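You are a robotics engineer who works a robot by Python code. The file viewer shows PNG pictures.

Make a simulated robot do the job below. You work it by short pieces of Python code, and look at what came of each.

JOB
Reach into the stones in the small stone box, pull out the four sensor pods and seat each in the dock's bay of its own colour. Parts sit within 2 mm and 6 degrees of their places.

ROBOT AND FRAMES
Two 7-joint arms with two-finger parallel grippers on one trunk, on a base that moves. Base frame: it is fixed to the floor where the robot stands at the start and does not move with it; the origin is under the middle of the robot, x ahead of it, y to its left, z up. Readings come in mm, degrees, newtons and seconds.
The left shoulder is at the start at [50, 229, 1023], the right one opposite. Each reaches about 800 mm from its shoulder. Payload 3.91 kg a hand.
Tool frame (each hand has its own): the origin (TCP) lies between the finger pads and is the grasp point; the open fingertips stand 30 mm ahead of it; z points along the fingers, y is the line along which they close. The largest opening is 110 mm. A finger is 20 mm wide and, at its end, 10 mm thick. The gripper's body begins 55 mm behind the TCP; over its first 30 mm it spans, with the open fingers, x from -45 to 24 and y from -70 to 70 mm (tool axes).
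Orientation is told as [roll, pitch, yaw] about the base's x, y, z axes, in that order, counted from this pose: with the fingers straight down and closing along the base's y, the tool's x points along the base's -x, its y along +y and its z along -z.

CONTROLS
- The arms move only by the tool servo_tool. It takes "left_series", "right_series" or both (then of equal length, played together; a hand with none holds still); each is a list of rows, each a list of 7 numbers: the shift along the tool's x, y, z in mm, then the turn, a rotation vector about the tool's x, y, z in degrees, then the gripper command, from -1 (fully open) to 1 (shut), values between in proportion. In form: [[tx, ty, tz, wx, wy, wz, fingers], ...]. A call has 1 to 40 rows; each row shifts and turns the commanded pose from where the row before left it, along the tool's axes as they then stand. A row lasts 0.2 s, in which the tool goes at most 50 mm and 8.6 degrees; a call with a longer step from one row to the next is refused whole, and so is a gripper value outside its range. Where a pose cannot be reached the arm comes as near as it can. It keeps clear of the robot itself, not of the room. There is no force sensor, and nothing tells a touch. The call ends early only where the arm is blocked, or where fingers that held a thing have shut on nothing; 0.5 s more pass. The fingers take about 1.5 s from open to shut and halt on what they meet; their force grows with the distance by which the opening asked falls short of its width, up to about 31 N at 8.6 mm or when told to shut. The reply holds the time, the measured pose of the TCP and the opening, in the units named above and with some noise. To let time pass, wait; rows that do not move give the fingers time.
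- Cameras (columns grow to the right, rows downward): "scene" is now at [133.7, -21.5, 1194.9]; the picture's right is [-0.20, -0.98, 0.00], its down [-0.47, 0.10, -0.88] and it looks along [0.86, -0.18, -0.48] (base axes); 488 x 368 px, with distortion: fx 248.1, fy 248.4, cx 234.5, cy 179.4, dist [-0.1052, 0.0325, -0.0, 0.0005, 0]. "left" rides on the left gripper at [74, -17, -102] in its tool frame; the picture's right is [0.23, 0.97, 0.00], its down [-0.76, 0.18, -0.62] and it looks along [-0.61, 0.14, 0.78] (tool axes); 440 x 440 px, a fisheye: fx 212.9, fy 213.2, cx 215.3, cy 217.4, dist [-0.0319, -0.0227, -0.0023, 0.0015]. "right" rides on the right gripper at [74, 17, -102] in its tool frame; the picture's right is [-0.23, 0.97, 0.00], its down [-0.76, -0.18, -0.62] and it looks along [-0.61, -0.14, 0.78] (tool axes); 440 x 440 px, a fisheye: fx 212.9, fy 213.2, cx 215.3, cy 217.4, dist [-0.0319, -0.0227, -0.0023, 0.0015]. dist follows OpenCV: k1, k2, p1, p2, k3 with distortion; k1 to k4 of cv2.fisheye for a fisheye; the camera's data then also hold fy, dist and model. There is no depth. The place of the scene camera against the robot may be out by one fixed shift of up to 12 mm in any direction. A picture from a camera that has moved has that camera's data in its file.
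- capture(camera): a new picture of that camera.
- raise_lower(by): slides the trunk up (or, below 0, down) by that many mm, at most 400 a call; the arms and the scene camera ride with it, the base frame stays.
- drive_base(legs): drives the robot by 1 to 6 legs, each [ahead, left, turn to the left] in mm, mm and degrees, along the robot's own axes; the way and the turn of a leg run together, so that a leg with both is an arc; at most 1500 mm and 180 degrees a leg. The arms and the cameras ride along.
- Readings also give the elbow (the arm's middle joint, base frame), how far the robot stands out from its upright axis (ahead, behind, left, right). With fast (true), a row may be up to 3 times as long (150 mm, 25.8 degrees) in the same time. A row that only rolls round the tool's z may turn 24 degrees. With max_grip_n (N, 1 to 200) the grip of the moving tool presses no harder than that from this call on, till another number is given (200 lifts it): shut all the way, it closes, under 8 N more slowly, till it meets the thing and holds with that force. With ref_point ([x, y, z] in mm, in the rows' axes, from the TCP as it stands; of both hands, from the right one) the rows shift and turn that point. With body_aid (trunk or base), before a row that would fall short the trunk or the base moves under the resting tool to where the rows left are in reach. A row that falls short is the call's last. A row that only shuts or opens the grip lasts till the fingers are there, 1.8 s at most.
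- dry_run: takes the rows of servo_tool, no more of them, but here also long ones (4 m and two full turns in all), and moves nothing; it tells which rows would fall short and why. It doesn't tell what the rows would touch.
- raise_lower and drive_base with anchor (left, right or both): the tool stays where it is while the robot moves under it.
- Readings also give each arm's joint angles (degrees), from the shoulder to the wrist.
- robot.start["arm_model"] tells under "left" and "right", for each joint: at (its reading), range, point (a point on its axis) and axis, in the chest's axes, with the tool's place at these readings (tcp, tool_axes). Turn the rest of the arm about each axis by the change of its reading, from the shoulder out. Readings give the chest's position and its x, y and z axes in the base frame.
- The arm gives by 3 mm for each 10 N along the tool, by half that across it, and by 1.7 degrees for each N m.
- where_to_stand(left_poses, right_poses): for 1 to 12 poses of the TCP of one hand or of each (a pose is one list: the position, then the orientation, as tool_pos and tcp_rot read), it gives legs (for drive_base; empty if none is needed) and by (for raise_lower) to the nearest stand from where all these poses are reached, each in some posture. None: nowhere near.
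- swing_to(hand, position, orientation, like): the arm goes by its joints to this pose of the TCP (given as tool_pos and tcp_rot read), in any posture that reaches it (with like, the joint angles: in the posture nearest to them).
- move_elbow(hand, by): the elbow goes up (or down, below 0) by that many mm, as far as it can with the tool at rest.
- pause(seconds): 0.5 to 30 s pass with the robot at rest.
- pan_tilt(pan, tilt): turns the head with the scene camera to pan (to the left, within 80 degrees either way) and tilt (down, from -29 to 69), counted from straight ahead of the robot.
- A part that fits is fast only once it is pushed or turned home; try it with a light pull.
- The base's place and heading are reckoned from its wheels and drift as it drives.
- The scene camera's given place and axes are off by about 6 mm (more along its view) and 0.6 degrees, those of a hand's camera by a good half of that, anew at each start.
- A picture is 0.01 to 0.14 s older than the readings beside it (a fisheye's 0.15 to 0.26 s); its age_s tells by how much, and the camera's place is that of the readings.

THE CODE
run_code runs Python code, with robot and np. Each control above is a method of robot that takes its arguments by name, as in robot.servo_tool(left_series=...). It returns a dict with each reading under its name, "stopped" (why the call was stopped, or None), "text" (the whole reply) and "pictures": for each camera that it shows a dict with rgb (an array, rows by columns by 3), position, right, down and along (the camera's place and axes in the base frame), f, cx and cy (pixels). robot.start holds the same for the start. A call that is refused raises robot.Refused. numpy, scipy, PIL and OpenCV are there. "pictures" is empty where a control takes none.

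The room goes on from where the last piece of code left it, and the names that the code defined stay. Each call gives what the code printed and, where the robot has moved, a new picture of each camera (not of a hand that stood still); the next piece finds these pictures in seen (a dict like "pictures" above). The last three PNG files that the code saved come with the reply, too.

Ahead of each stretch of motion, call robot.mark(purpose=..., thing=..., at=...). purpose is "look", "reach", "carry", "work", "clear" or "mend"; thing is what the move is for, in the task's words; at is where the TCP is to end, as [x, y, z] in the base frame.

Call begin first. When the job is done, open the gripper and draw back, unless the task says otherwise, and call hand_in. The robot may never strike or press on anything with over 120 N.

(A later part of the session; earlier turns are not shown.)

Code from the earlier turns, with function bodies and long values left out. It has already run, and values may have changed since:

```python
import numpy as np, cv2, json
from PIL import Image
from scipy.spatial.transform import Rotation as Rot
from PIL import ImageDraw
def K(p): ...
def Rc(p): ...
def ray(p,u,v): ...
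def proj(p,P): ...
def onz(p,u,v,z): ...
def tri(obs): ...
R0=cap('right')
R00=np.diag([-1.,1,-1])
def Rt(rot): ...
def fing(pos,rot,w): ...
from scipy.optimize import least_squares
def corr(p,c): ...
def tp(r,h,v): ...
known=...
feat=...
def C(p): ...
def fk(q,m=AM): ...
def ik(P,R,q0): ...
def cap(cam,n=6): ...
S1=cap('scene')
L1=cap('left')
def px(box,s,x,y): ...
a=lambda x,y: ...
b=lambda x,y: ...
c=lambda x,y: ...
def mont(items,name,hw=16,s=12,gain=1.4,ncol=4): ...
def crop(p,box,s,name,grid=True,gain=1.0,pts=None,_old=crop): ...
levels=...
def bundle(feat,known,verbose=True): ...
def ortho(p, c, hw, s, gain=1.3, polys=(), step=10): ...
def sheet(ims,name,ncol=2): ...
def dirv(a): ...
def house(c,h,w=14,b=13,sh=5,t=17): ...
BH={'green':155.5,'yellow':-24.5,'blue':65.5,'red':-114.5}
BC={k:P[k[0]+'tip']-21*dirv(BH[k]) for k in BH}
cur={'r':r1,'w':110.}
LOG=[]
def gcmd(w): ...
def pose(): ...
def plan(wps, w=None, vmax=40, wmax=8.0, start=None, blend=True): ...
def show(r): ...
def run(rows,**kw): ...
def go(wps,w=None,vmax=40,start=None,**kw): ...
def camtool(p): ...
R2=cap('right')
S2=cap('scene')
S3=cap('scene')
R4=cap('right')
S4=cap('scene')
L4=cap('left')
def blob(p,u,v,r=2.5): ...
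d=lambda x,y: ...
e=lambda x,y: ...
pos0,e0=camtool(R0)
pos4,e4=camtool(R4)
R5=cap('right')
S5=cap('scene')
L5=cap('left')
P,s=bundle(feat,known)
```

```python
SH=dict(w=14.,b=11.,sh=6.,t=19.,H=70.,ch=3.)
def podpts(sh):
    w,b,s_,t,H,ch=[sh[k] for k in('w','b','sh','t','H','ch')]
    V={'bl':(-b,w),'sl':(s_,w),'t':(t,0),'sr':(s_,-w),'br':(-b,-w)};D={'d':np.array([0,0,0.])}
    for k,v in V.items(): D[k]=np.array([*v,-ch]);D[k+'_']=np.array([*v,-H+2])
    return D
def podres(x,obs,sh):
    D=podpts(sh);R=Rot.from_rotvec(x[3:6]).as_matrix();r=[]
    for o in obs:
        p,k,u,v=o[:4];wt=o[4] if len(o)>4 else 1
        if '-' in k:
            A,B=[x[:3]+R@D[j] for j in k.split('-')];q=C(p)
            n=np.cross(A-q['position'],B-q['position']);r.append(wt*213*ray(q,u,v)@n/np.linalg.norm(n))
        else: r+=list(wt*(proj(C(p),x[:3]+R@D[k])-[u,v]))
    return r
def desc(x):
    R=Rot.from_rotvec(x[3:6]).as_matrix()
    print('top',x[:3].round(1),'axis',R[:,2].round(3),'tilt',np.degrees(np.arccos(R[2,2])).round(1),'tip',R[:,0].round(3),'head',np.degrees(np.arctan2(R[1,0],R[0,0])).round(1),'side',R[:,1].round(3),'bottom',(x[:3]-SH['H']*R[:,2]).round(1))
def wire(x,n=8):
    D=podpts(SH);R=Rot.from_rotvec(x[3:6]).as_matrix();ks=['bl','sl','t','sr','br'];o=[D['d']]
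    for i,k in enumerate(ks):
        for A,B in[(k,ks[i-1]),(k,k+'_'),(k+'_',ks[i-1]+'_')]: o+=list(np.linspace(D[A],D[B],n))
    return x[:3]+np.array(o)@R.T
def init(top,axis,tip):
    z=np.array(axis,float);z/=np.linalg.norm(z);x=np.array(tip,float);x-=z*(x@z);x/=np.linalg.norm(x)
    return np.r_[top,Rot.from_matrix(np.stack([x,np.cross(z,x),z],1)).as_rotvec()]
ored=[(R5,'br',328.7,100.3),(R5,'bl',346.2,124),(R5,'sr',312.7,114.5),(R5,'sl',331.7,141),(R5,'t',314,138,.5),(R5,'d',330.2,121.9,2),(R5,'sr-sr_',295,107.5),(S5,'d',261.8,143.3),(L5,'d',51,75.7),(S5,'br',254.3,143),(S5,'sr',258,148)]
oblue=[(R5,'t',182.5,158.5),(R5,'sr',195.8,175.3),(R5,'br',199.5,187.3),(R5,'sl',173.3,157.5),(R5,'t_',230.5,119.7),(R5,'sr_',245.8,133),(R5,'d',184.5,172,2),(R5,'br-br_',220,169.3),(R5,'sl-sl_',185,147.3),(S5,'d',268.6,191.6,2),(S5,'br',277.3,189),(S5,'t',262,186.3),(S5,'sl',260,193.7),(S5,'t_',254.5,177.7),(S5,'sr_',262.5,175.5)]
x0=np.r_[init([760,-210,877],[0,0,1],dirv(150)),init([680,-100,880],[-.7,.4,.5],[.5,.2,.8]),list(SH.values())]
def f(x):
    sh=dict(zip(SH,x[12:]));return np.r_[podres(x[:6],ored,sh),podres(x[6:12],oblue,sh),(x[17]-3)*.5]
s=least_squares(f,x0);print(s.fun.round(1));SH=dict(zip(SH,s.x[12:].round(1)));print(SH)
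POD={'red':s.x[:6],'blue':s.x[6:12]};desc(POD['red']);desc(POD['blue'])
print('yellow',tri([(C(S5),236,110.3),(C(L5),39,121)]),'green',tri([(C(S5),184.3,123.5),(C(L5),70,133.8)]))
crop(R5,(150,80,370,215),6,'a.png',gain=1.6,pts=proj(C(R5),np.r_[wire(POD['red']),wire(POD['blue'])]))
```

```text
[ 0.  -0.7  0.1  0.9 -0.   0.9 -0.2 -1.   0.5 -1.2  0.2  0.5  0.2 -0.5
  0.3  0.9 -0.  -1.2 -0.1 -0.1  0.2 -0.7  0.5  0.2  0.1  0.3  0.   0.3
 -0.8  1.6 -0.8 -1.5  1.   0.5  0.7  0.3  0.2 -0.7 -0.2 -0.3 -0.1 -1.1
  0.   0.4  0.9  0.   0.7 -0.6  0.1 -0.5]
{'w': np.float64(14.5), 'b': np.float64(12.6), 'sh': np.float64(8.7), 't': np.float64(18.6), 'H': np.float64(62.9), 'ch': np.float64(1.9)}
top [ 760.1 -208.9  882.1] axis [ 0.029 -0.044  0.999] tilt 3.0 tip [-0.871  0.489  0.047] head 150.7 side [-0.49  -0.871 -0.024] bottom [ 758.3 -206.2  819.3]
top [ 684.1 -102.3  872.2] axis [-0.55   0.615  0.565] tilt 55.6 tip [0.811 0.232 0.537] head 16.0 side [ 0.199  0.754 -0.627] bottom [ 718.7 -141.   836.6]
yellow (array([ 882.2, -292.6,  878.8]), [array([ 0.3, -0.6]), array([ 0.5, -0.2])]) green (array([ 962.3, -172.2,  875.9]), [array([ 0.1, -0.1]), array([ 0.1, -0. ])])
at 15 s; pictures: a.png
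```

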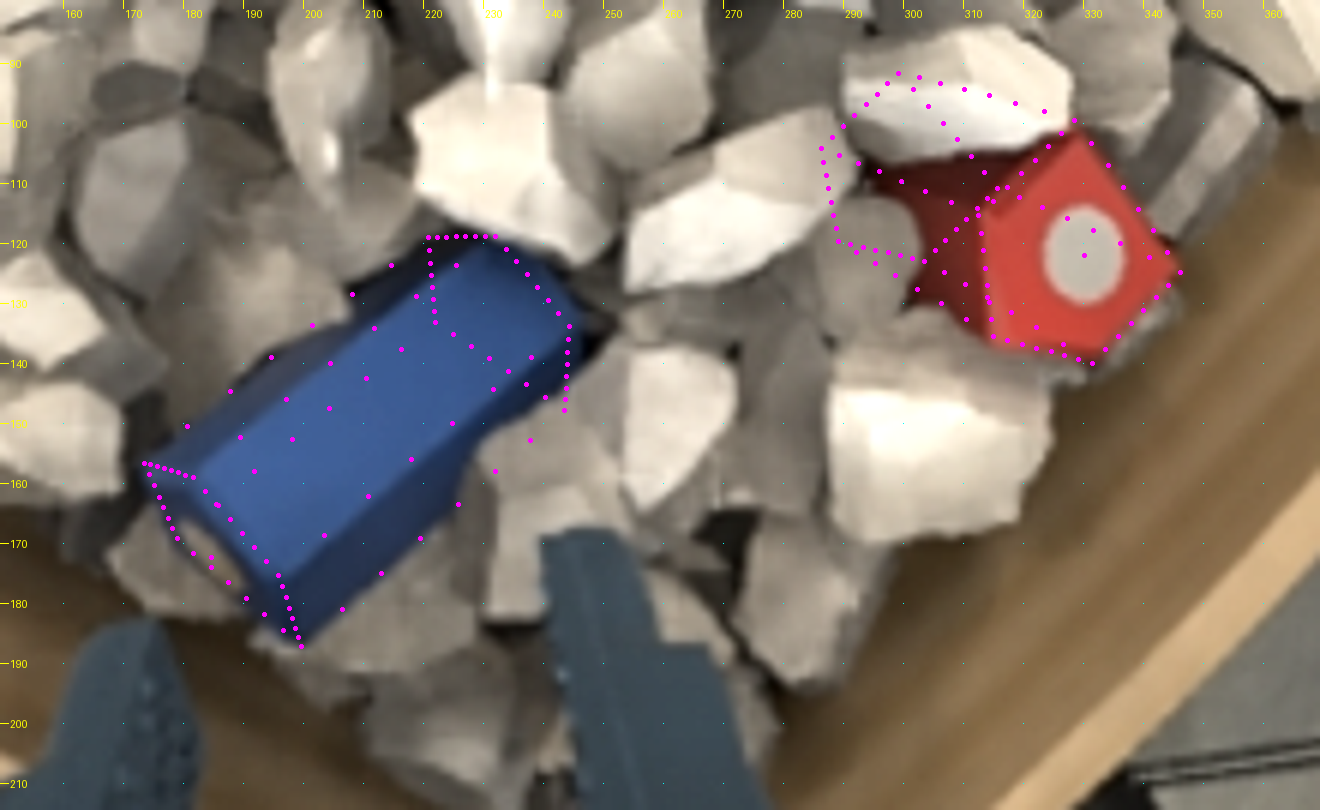

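```python
def eul(R):
    e=Rot.from_matrix(R@R00.T).as_euler('xyz',degrees=True)
    if e[2]>40:e[2]-=360
    return e
def RM(x): return Rot.from_rotvec(x[3:6]).as_matrix()
for q4 in(2,10,20,30,137.7,144):
    _,_,pp=fk([90,50,-90,q4,0,0,0]);print(q4,np.linalg.norm(pp[5]-pp[1]).round())
def bluegrasp(x,al,dep=22):
    R=RM(x);nl=np.array([SH['w'],SH['t']-SH['sh'],0]);nl/=np.linalg.norm(nl);n=R@nl;a_=R[:,2];e_=np.cross(n,a_)
    off=(nl[0]*SH['t']-(nl[0]*SH['b']+nl[1]*SH['w']))/2
    U=np.cos(np.radians(al))*a_+np.sin(np.radians(al))*e_;W=-np.sin(np.radians(al))*a_+np.cos(np.radians(al))*e_
    T=np.stack([W,np.cross(-U,W),-U],1)
    return x[:3]-dep*a_+off*n+30*U,T
for al in(36,42,48):
    g,T=bluegrasp(POD['blue'],al);print(al,g.round(),eul(T).round(1))
    Rb=Rot.from_euler('z',BH['blue'],degrees=True).as_matrix();D=Rb@RM(POD['blue']).T
    g2=np.r_[BC['blue'][:2],807+63]+D@(g-POD['blue'][:3]);T2=D@T;print(g2.round(),eul(T2).round(1))
    sho=np.array([513.3,282,1142.8])+50*dirv(-15.3)+229*dirv(-105.3)
    print('dist',np.linalg.norm(g-190*T[:,2]-sho).round(),np.linalg.norm(g2-190*T2[:,2]-sho).round())
    print(robot.dry_run(right_series=plan([(g-35*T[:,2],eul(T)),(g,eul(T)),(g+[30,0,90],eul(T)),(g2+[0,0,90],eul(T2)),(g2,eul(T2))]))['text'])
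```

```text
2 611.0
10 611.0
20 608.0
30 600.0
137.7 258.0
144 227.0
36 [ 687. -111.  888.] [  -5.5   19.3 -233.5]
[983.  22. 872.] [   0.   -36.  -170.2]
dist 195.0 604.0
right hand would fall short: row 6, 7, 8, 9, 10 (row 6: joint 4 at its end (1 is at the shoulder); short by 4.0 mm and 6.0 degrees; another posture of the arm reaches the last pose; with body_aid the robot looks for a place from which the rows are in reach)
42 [ 689. -113.  889.] [  -5.3   13.4 -233. ]
[986.  23. 870.] [  -0.   -42.  -170.2]
dist 213.0 624.0
right hand would fall short: row 7, 8, 9, 10 (row 7: joint 4 at its end (1 is at the shoulder); short by 2.0 mm and 3.0 degrees; no clear posture reaches the last pose from here; it does with the base 100.0 mm ahead and 0.0 to the left; it does with the tool turned by [5.0, -30.0, 0.0] degrees about the base axes; with body_aid the robot looks for a place from which the rows are in reach)
48 [ 690. -115.  889.] [  -5.2    7.4 -232.4]
[988.  23. 868.] [   0.   -48.  -170.2]
dist 233.0 643.0
right hand would fall short: row 10, 24, 25 (row 10: joint 4 at its end (1 is at the shoulder); short by 3.0 mm and 3.0 degrees; no clear posture reaches the last pose from here; it does with the base 100.0 mm ahead and 0.0 to the left; it does with the tool turned by [5.0, -30.0, 0.0] degrees about the base axes; with body_aid the robot looks for a place from which the rows are in reach)
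at 15 s; pictures: scene
```

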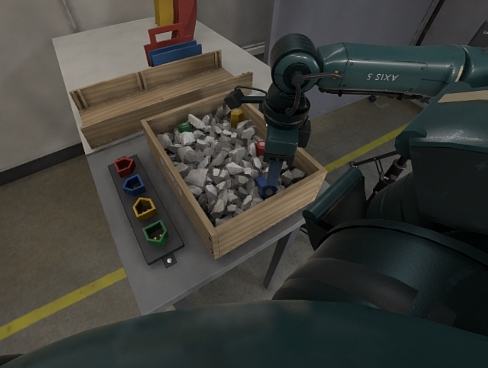

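```python
robot.mark(purpose='reach',thing='blue sensor pod',at=[692,-124,936])
r=robot.drive_base(legs=[[32,136,0]],anchor='right');cur['r']=r;print(r['text'])
R6=cap('right');S6=cap('scene');L6=cap('left');print(camtool(R6))
crop(R6,(20,0,420,280),4,'a.png',gain=1.3,pts=proj(C(R6),np.r_[wire(POD['red']),wire(POD['blue']),[P['biNL']]]))
crop(S6,(120,50,380,260),5,'b.png',gain=1.5,pts=proj(C(S6),np.array([P[k] for k in list(feat)[8:]])))
```

```text
time_s: 18.4
left_tool_pos: [1023.9, 350.0, 1253.9]
left_tcp_rot: [0.0, 0.0, -15.3]
left_gripper_width: 109.7
left_joint angles: [122.1, 16.2, -81.2, 71.0, -64.3, 115.2, -116.8]
left_elbow: [950.6, 610.0, 1308.6]
right_tool_pos: [692.8, -124.6, 936.9]
right_tcp_rot: [0.0, 0.1, -156.6]
right_gripper_width: 43.8
right_joint angles: [108.9, 113.5, -106.7, 124.4, -95.8, 94.7, -26.8]
right_elbow: [395.9, -87.0, 1105.8]
trunk travel left (down, up): [-364.0, 139.0]
robot x, y, heading: [575.4, 400.7, -15.2]
stands out: [488.0, 295.0, 363.0, 578.0]
chest position: [578.2, 403.4, 1145.3]
chest axes: [[0.9646, -0.2638, 0.0002], [0.2638, 0.9646, 0.0001], [-0.0002, 0.0, 1.0]]
head pan, tilt: [-41.9, 49.9]
(array([ 692.69786188, -125.57804836,  935.01822685]), array([ 1.02945363e-01,  5.93357325e-02, -1.56693752e+02]))
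at 20 s; pictures: scene, left, a.png, b.png
```

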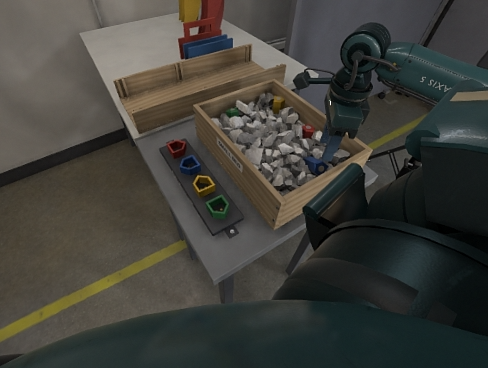

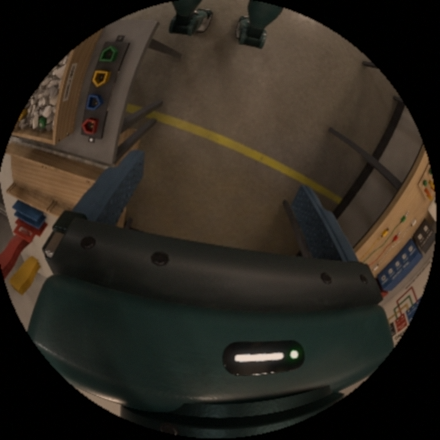

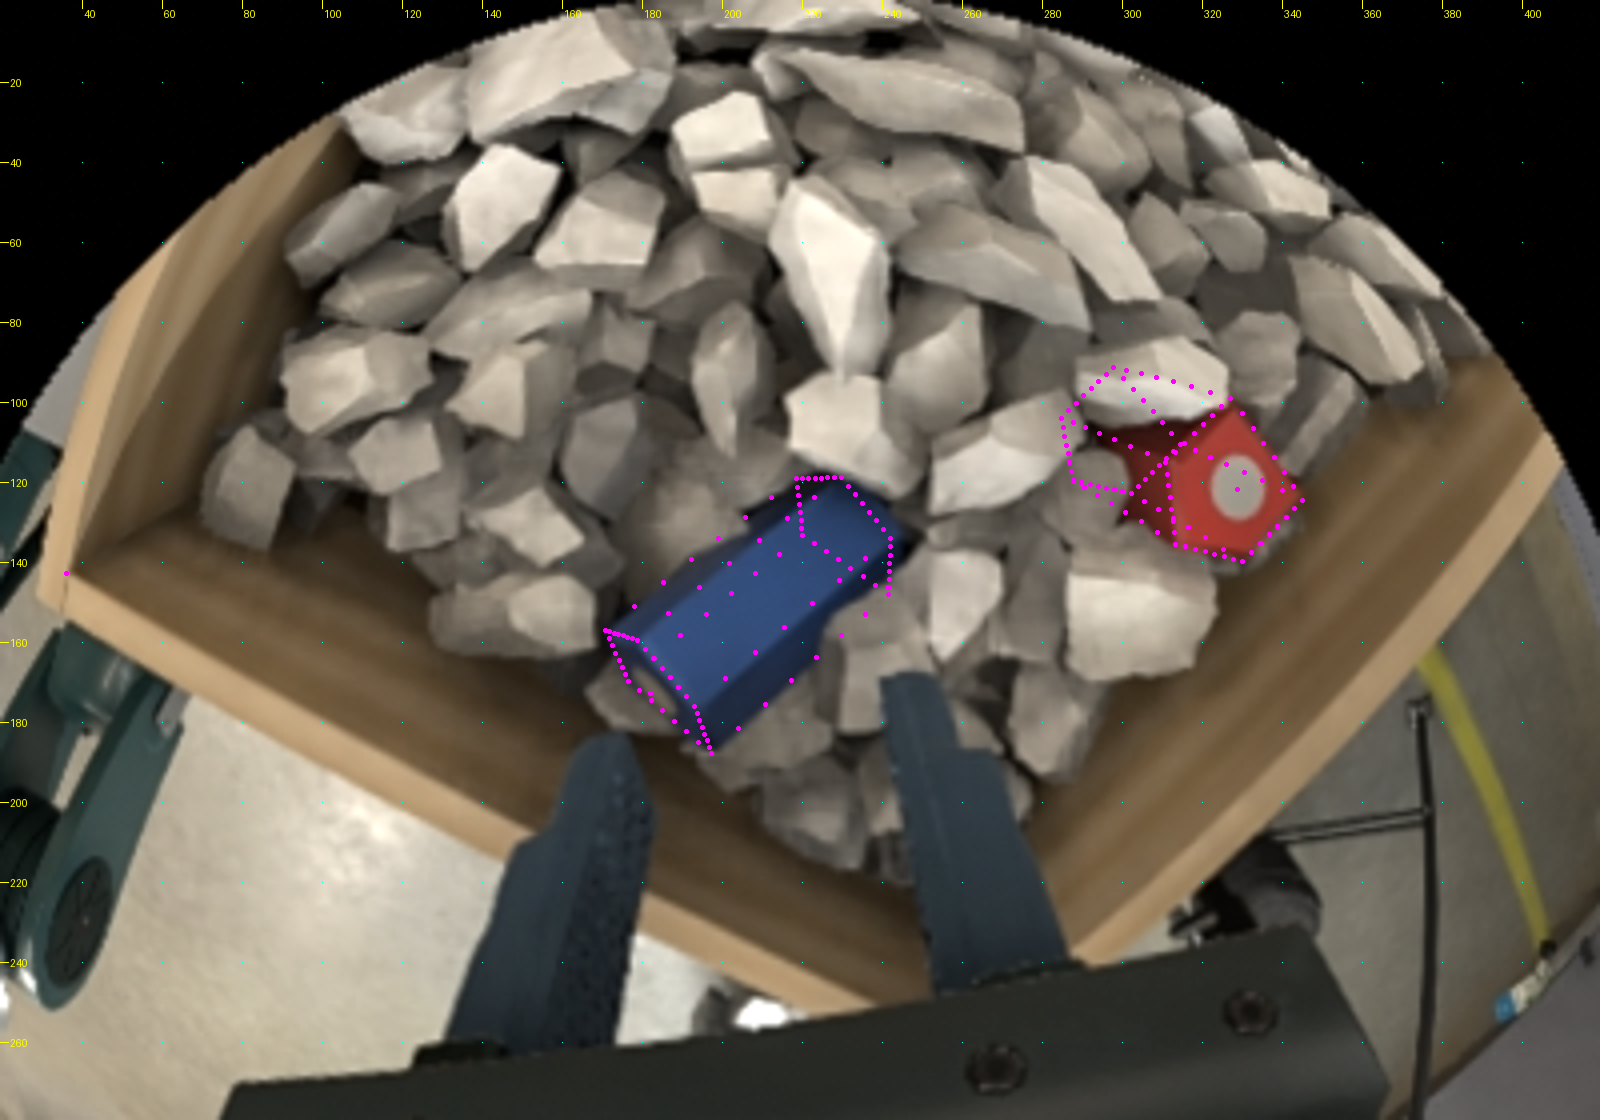

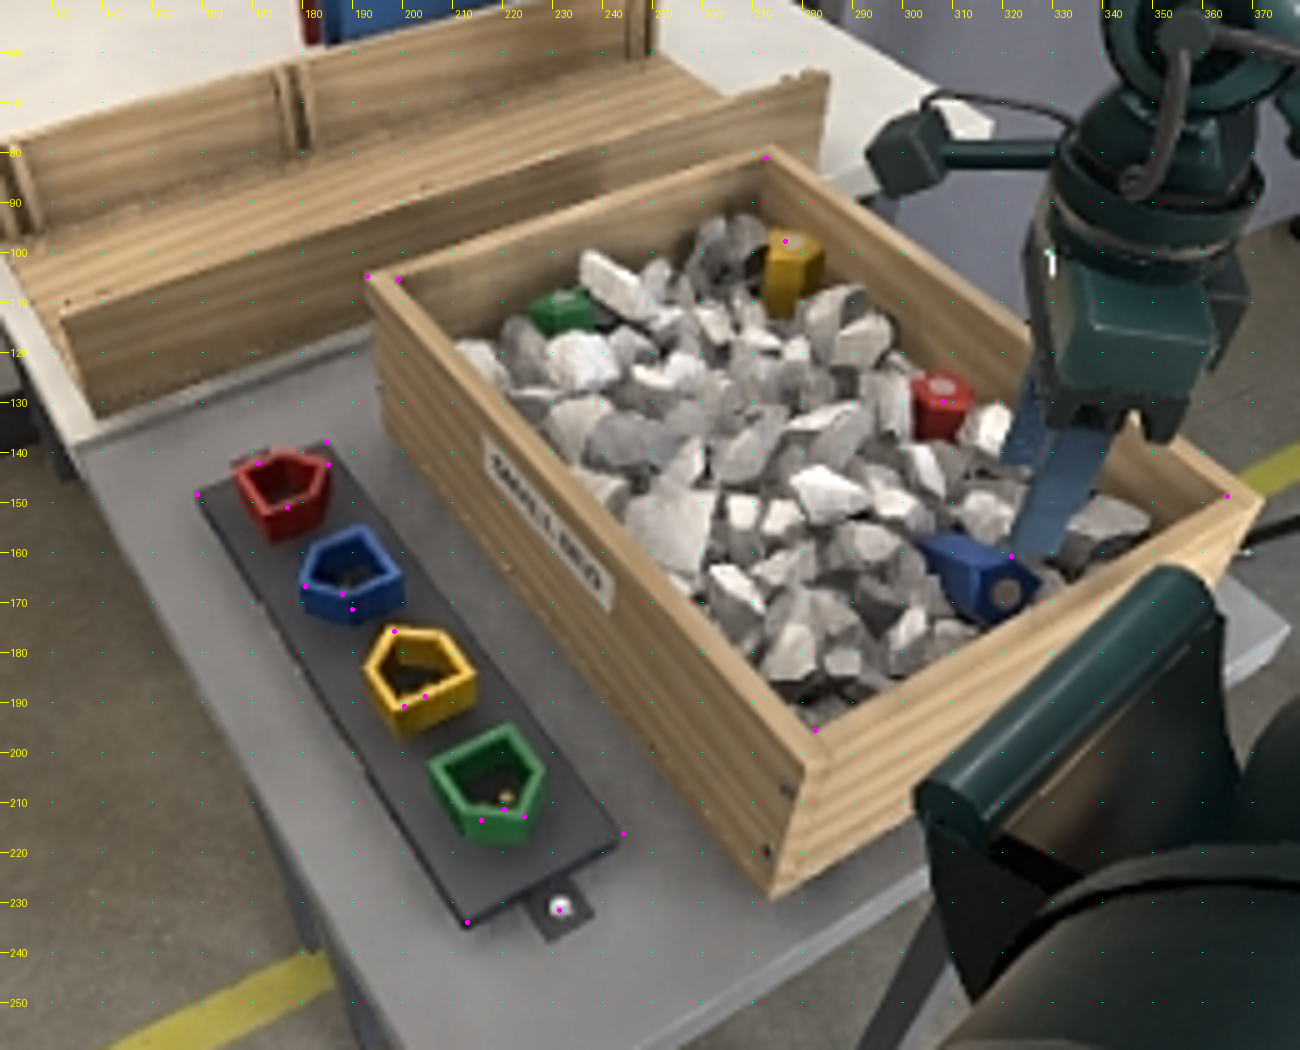

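```python
def pose():
    return camtool(robot.capture(camera='right')['pictures']['right'])
g,T=bluegrasp(POD['blue'],38);eb=eul(T)
D=Rb@RM(POD['blue']).T;g2=np.r_[BC['blue'][:2],807+63]+D@(g-POD['blue'][:3]);T2=D@T
txt=robot.dry_run(right_series=plan([(g-35*T[:,2],eb),(g,eb),(g+[10,0,90],eb),(g2+[0,0,90],eul(T2)),(g2,eul(T2))]))['text'];print(txt)
if 'every row' in txt:
    robot.mark(purpose='reach',thing='blue sensor pod',at=g.round().tolist())
    r=go([(g-33*T[:,2],eb)],w=48)
    R7=cap('right');S7=cap('scene');print(camtool(R7),g-33*T[:,2],eb)
    crop(R7,(110,60,330,260),6,'a.png',gain=1.6,pts=proj(C(R7),np.r_[wire(POD['blue']),fing(g,eb,48)]))
    crop(S7,(260,100,380,220),8,'b.png',gain=1.6,pts=proj(C(S7),fing(g,eb,48)))
```

```text
every row is in reach
t 27.0 stop None pos [680.7, -105.0, 923.3] rot [-5.5, 17.4, 126.7] w 47.4 q [112.9, 130.9, -111.7, 139.0, -111.8, 82.6, 47.0] elb [337.4, -21.1, 1066.6] chest [578.5, 403.5, 1144.9]
(array([ 678.95302696, -104.59275265,  921.50503084]), array([  -5.64955061,   17.33435326, -233.41533271])) [ 679.03229791 -105.36848351  919.48411148] [  -5.40517494   17.34920648 -233.34081767]
at 28 s; pictures: scene, right, a.png, b.png
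```

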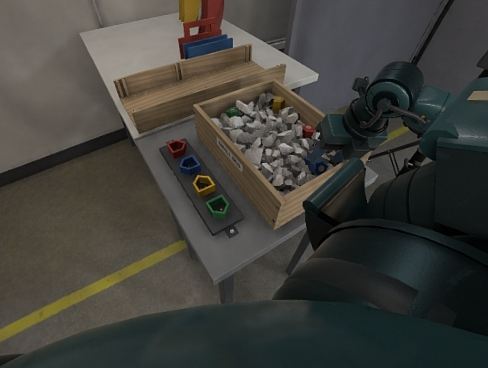

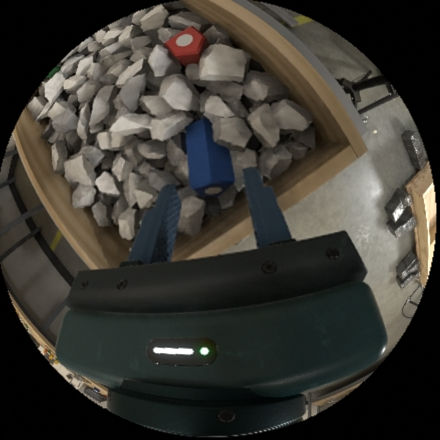

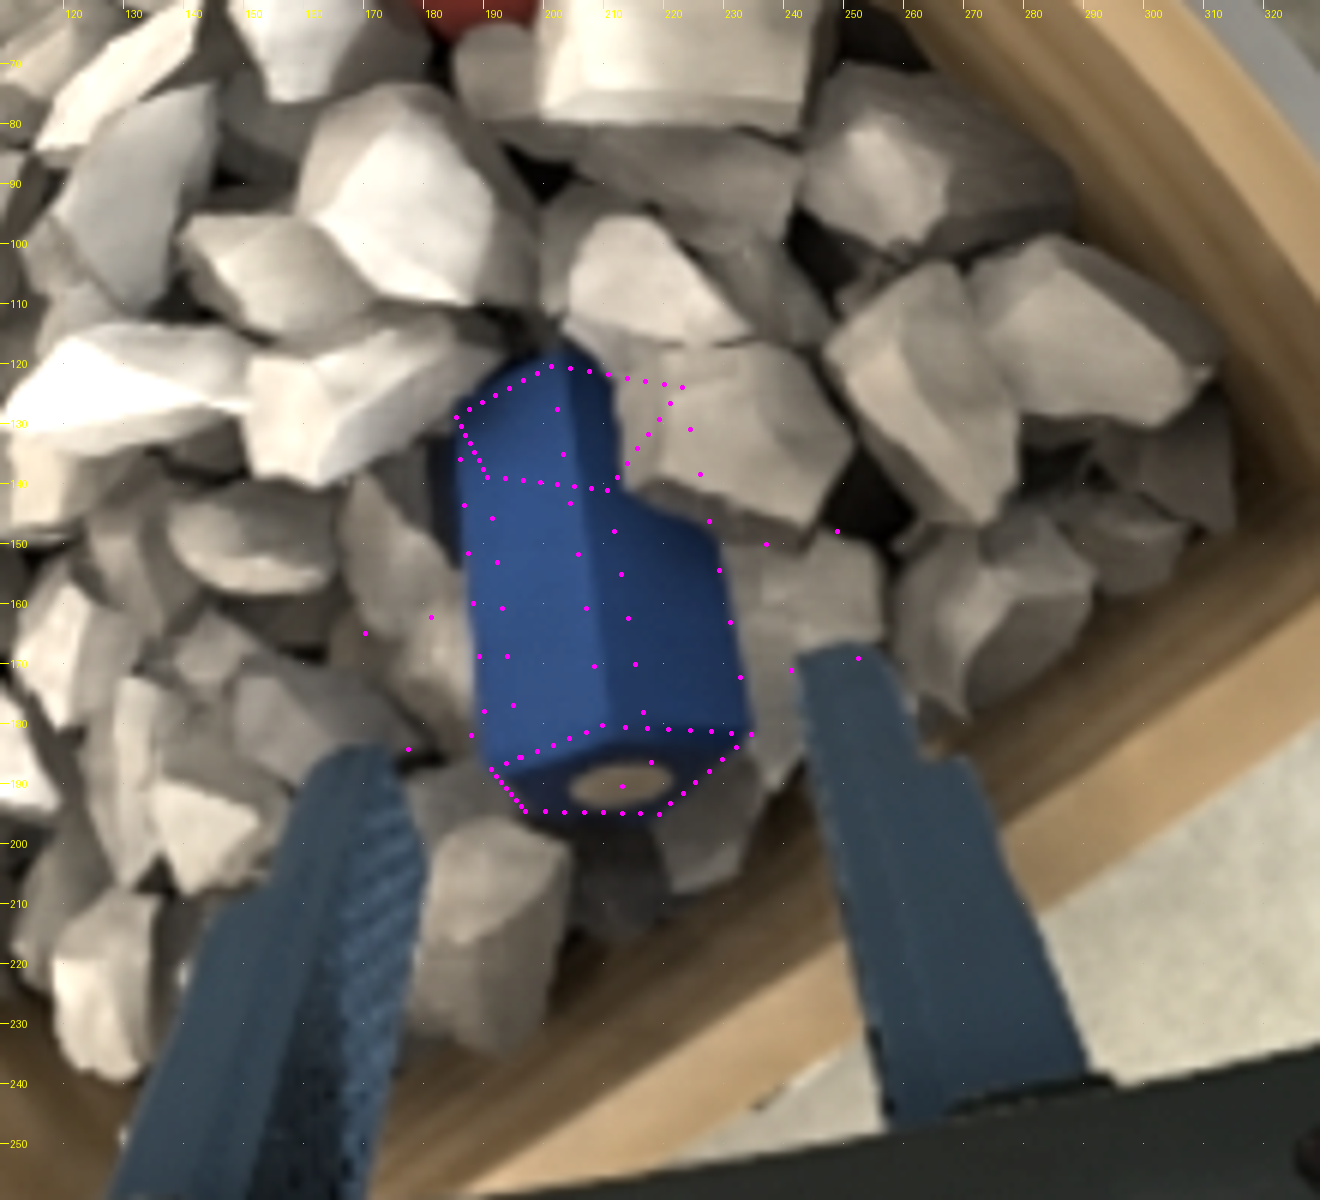

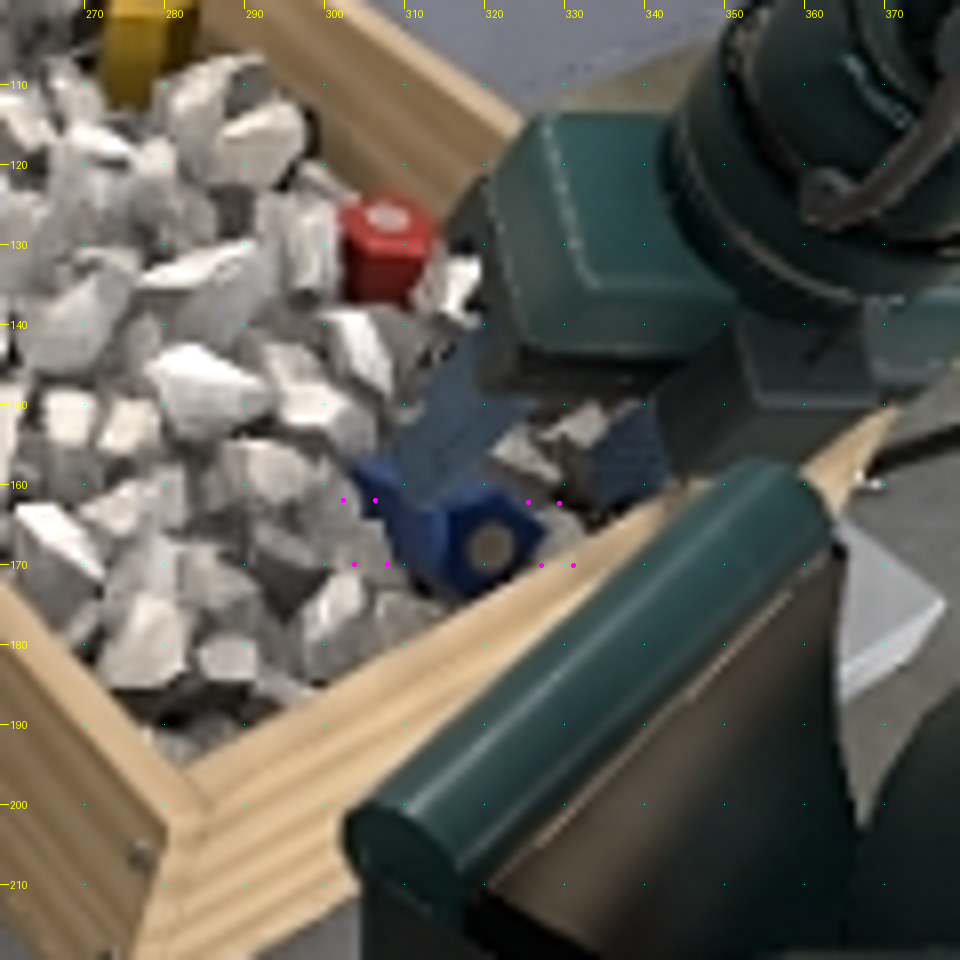

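```python
g,T=bluegrasp(POD['blue'],38,dep=21)
r=go([(g,eb)],w=44,vmax=10,start=camtool(R7))
R8=cap('right',1)
r=run([[0,0,0,0,0,0,1]])
R9=cap('right',2);print(camtool(R8),camtool(R9),g)
sheet([crop(p,(140,100,300,260),5,'/tmp/t.png',gain=1.7,pts=proj(C(p),wire(POD['blue']))) for p in(R8,R9)],'a.png')
```

```text
t 29.2 stop None pos [682.8, -107.0, 910.8] rot [-1.8, 17.7, 127.4] w 44.3 q [112.9, 127.9, -116.6, 138.0, -117.4, 82.2, 50.1] elb [344.7, -35.4, 1066.4] chest [578.2, 407.5, 1143.9]
t 30.3 stop stopped in row 1 (right hand): the arm was blocked; the commanded pose is now the measured one pos [682.9, -114.2, 905.4] rot [-0.8, 17.0, 127.3] w 32.5 q [111.9, 127.4, -115.6, 137.7, -117.2, 82.8, 50.4] elb [347.3, -37.4, 1069.4] chest [580.3, 403.2, 1142.6]
(array([ 681.37079426, -106.8447511 ,  909.88897133]), array([  -1.51574089,   17.56866798, -232.54694653])) (array([ 680.50022595, -113.06006262,  906.18383279]), array([  -1.05527169,   17.00513319, -232.7600519 ])) [ 686.82503406 -110.75665748  888.69073338]
at 31 s; pictures: scene, right, a.png
```

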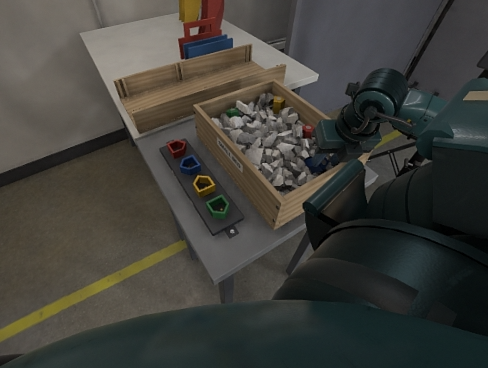

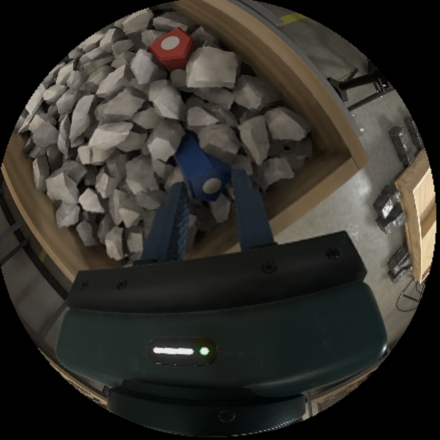

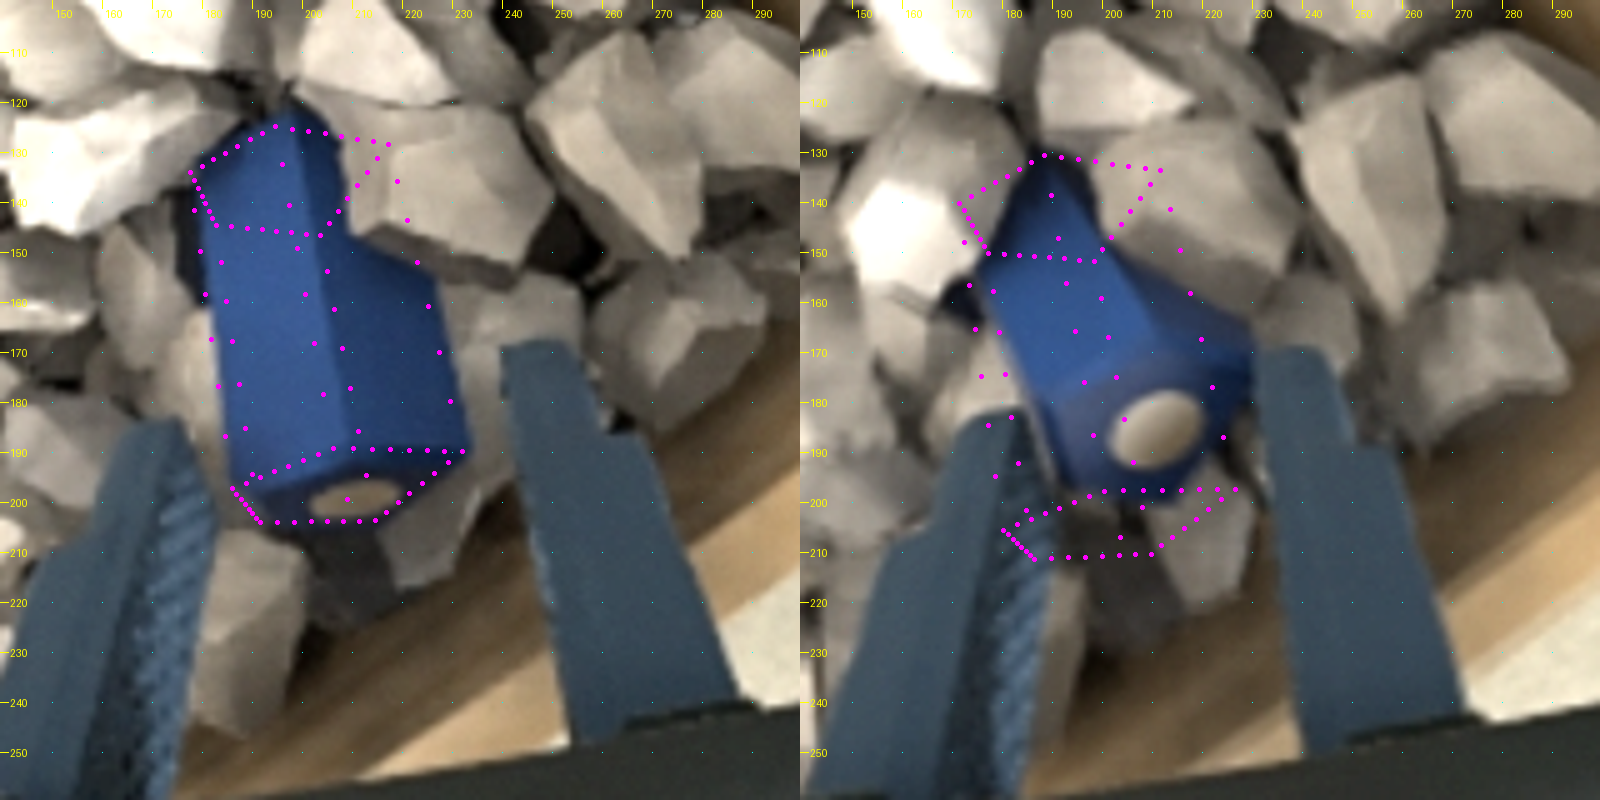

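```python
R10=cap('right');S10=cap('scene');print(camtool(R10))
U_=dirv(-24.5);V_=dirv(65.5)
def uvz(X): X=np.asarray(X);return np.stack([(X-P['biNL'])@U_,(X-P['biNL'])@V_,X[...,2]],-1)
p8,e8=camtool(R8)
for nm,v in [('Ltip',[10,-22,30]),('Ltip',[-10,-22,30]),('Ltip',[-10,-32,30]),('Rtip',[-10,32,30]),('Rstep',[-10,39,8]),('Rfing',[-10,39,-20]),('body',[-45,70,-55])]:
    X=p8+Rt(e8)@np.array(v,float);print(nm,X.round(),uvz(X).round())
from scipy.ndimage import gaussian_filter
def sweep(ps,c,hw=60,zs=np.arange(825,900,1.5),s=1.5,sig=3):
    n=int(2*hw*s);g=(np.arange(n)+.5)/s-hw;cost=[];col=[]
    gs=[np.log(p['rgb'].astype(np.float32)+12) for p in ps];gs=[x-cv2.GaussianBlur(x,(0,0),12)*.8 for x in gs]
    for z in zs:
        X=np.stack([c[0]-g[:,None]+0*g[None],c[1]-g[None]+0*g[:,None],np.full((n,n),z)],-1);I=[]
        for p,G in zip(ps,gs):
            uv=proj(C(p),X).astype(np.float32);I.append(cv2.remap(G,uv[...,0],uv[...,1],cv2.INTER_LINEAR))
            if p is ps[0]: col.append(cv2.remap(p['rgb'],uv[...,0],uv[...,1],cv2.INTER_LINEAR))
        B=lambda x:cv2.GaussianBlur(x,(0,0),sig*s)
        A,Bb=I[0].mean(2),I[1].mean(2);ma,mb=B(A),B(Bb)
        cost.append((B(A*Bb)-ma*mb)/np.sqrt((B(A*A)-ma**2+1e-3)*(B(Bb*Bb)-mb**2+1e-3))-2*B(np.abs(I[0]-I[1]).mean(2)))
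    cost=np.array(cost);k=cost.argmax(0);Z=zs[k];im=np.take_along_axis(np.array(col),k[None,...,None],0)[0]
    sc=6;im=Image.fromarray(np.clip(im*1.3,0,255).astype(np.uint8)).resize((n*sc,n*sc),Image.BICUBIC);d=ImageDraw.Draw(im)
    for i in range(4,n,8):
        for j in range(4,n,8):
            if cost[:,i,j].max()>.35: d.text((j*sc-6,i*sc-5),'%d'%(Z[i,j]-800),fill='red' if Z[i,j]>865 else 'yellow' if Z[i,j]>852 else 'lime')
    im.T=lambda x,y:((c[1]-y+hw)*s*sc,(c[0]-x+hw)*s*sc)
    return im
def drawf(im,F,col='magenta'):
    d=ImageDraw.Draw(im)
    for k in(0,4): d.line([im.T(*F[k+i][:2]) for i in(0,1,3,2,0)],fill=col,width=2)
    return im
drawf(sweep([R6,R7],[700,-115]),fing(p8,e8,44)).save('a.png')
crop(R10,(130,90,290,250),8,'b.png',gain=1.9)
crop(S10,(270,120,370,200),10,'c.png',gain=1.9)
```

```text
(array([ 680.69622051, -113.60994033,  907.41314823]), array([  -1.32028403,   17.02038402, -232.92311012]))
Ltip [ 711. -108.  885.] [  52. -132.  885.]
Ltip [699. -92. 879.] [  35. -123.  879.]
Ltip [707. -86. 879.] [  40. -114.  879.]
Rtip [ 656. -126.  877.] [  10. -171.  877.]
Rstep [ 646. -125.  898.] [   1. -174.  898.]
Rfing [ 641. -119.  925.] [  -7. -171.  925.]
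body [ 589. -103.  947.] [ -61. -179.  947.]
at 31 s; pictures: a.png, b.png, c.png
```

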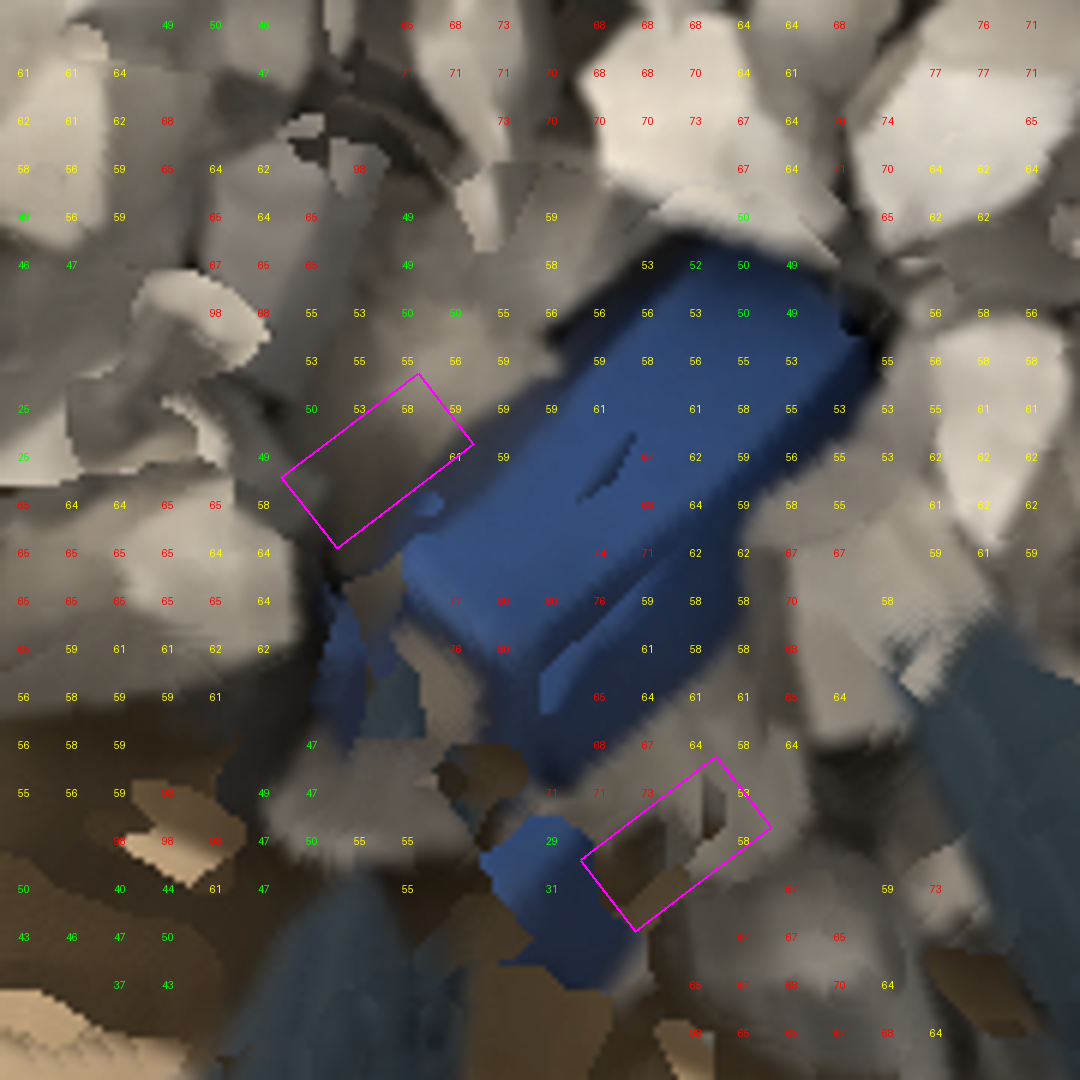

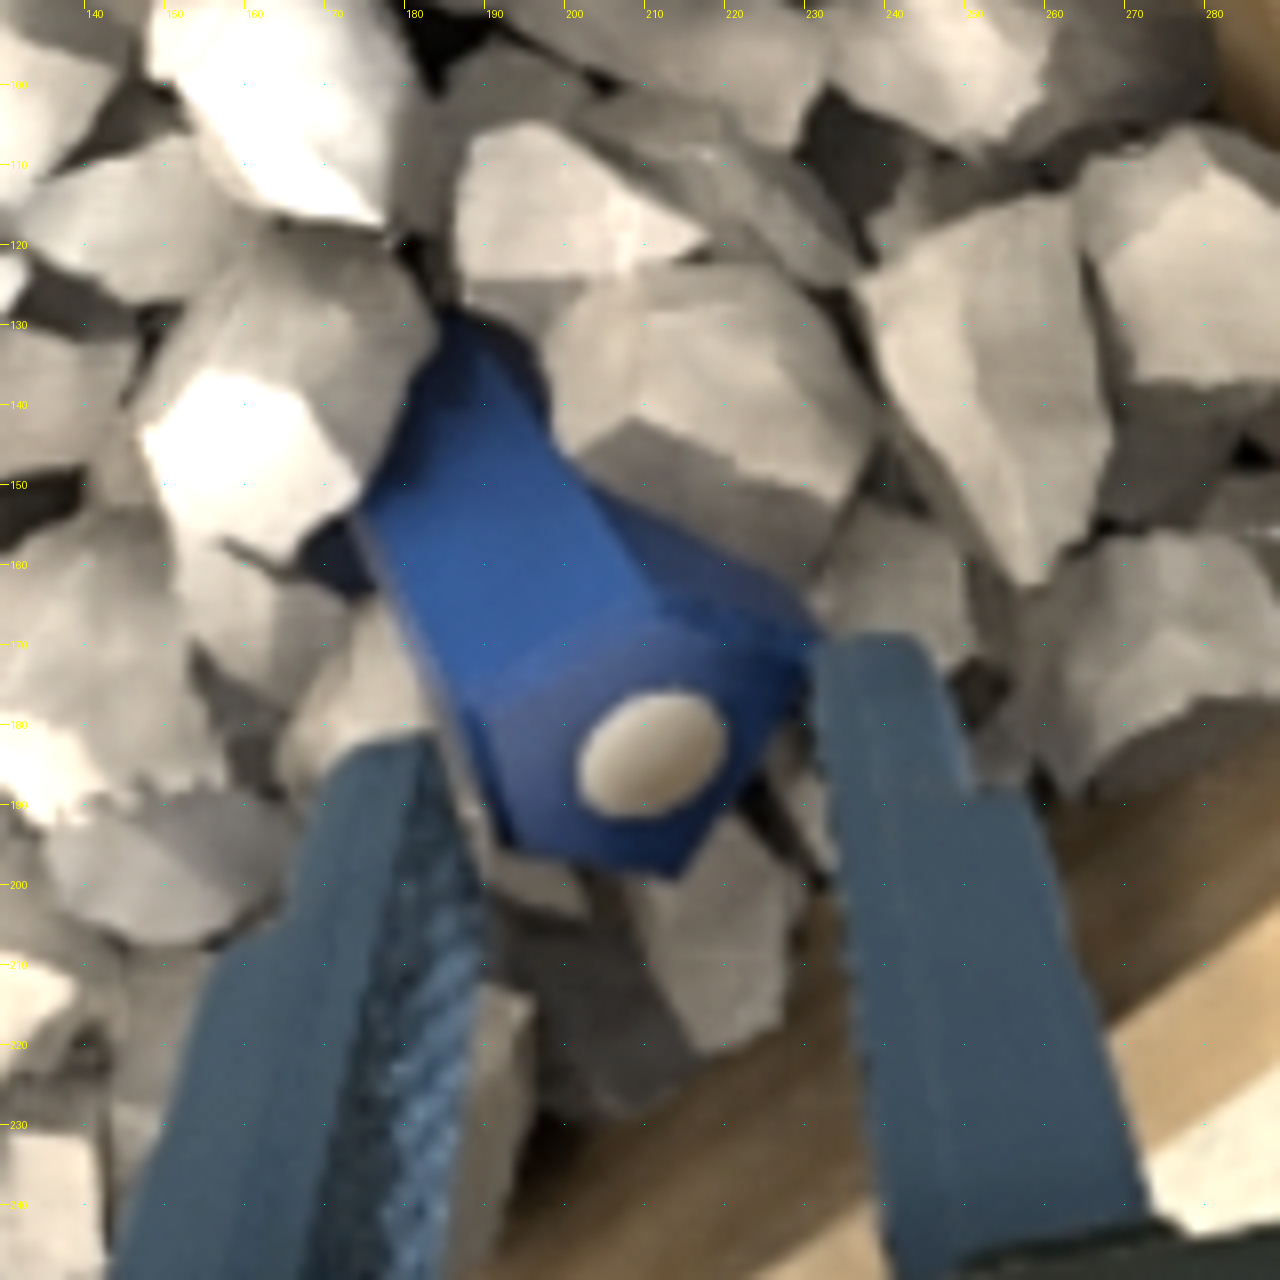

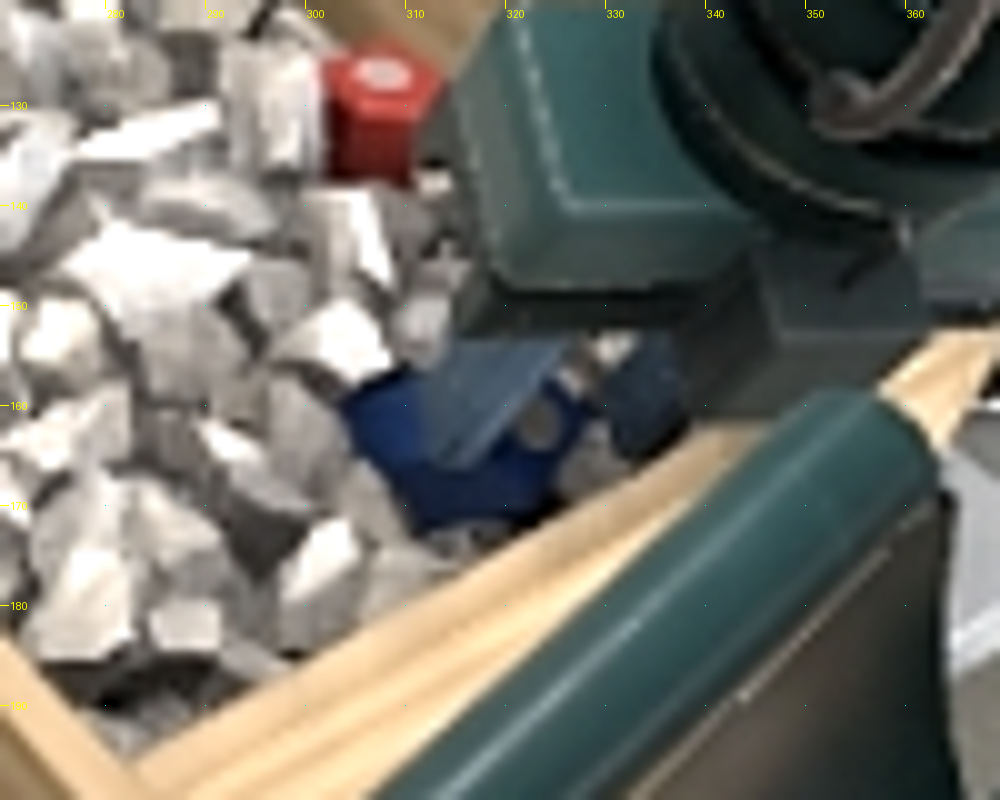

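```python
# shape again, with the second close view
h=lambda x,y:px((110,60),6,x,y)
oblue2=[o for o in oblue if o[1] not in('t_',)]+[(R7,'d',*h(621,786),2),(R7,'sr',*h(608,726)),(R7,'br',*h(753,733)),(R7,'t',*h(485,764)),(R7,'sl',*h(526,811)),(R7,'bl',*h(662,814)),(R7,'sr_',*h(560,350)),(R7,'t-t_',*h(465,560)),(R7,'br-br_',*h(722,560)),(R5,'t-t_',215,131.5)]
def f(x):
    sh=dict(zip(SH,x[12:]));return np.r_[podres(x[:6],ored,sh),podres(x[6:12],oblue2,sh),(x[17]-3)*.5]
s=least_squares(f,np.r_[POD['red'],POD['blue'],list(SH.values())]);SH=dict(zip(SH,map(float,s.x[12:].round(1))));print(SH,np.abs(s.fun).max());desc(s.x[6:12])
def fitpod(k,obs,x0=None):
    s=least_squares(lambda x:podres(x,obs,SH),POD[k] if x0 is None else x0);print(s.fun.round(1));POD[k]=s.x;desc(s.x);return s.x
x=fitpod('blue',[(R10,'t',188,177),(R10,'sr',210.5,163.5),(R10,'br',232.5,168.7),(R10,'bl',214,199.8),(R10,'sl',193,196),(R10,'d',211,183.8,2),(R10,'t-t_',175,153),(R10,'sr-sr_',198,146),(S10,'d',323,162,2)])
p10,e10=camtool(R10);D=podpts(SH)
for k in D: print(k,(Rt(e10).T@(x[:3]+RM(x)@D[k]-p10)).round(1))
crop(R10,(130,90,290,250),6,'b.png',gain=1.9,pts=proj(C(R10),np.r_[wire(x),fing(p10,e10,32.5)]))
crop(S10,(290,140,350,190),14,'c.png',gain=1.9,pts=proj(C(S10),np.r_[wire(x),fing(p10,e10,32.5)]))
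```

```text
{'w': 14.4, 'b': 12.9, 'sh': 8.3, 't': 19.5, 'H': 65.9, 'ch': 1.9} 1.360823464782925
top [ 684.2 -102.3  872.1] axis [-0.538  0.616  0.575] tilt 54.9 tip [0.816 0.211 0.538] head 14.5 side [ 0.21   0.759 -0.616] bottom [ 719.7 -142.9  834.2]
[-0.4  0.1  0.1 -0.1  0.7  1.5  0.6 -0.6 -0.7 -0.5  0.5 -0.4  0.6  0.5
 -0.5 -0.1]
top [ 686.9 -122.2  874.2] axis [-0.601  0.18   0.779] tilt 38.8 tip [0.794 0.026 0.607] head 1.9 side [ 0.089  0.983 -0.159] bottom [ 726.5 -134.   822.9]
d [ 0.4  1.  34.8]
bl [-17.8  -0.7  41.4]
bl_ [ -2.  -22.4  97.3]
sl [ -4.8 -14.7  32.3]
sl_ [ 11.1 -36.4  88.1]
t [ 12.9 -12.5  28.1]
t_ [ 28.7 -34.2  84. ]
sr [16.7  4.4 33.6]
sr_ [ 32.6 -17.3  89.5]
br [ 3.7 18.4 42.7]
br_ [19.5 -3.3 98.6]
at 31 s; pictures: b.png, c.png
```

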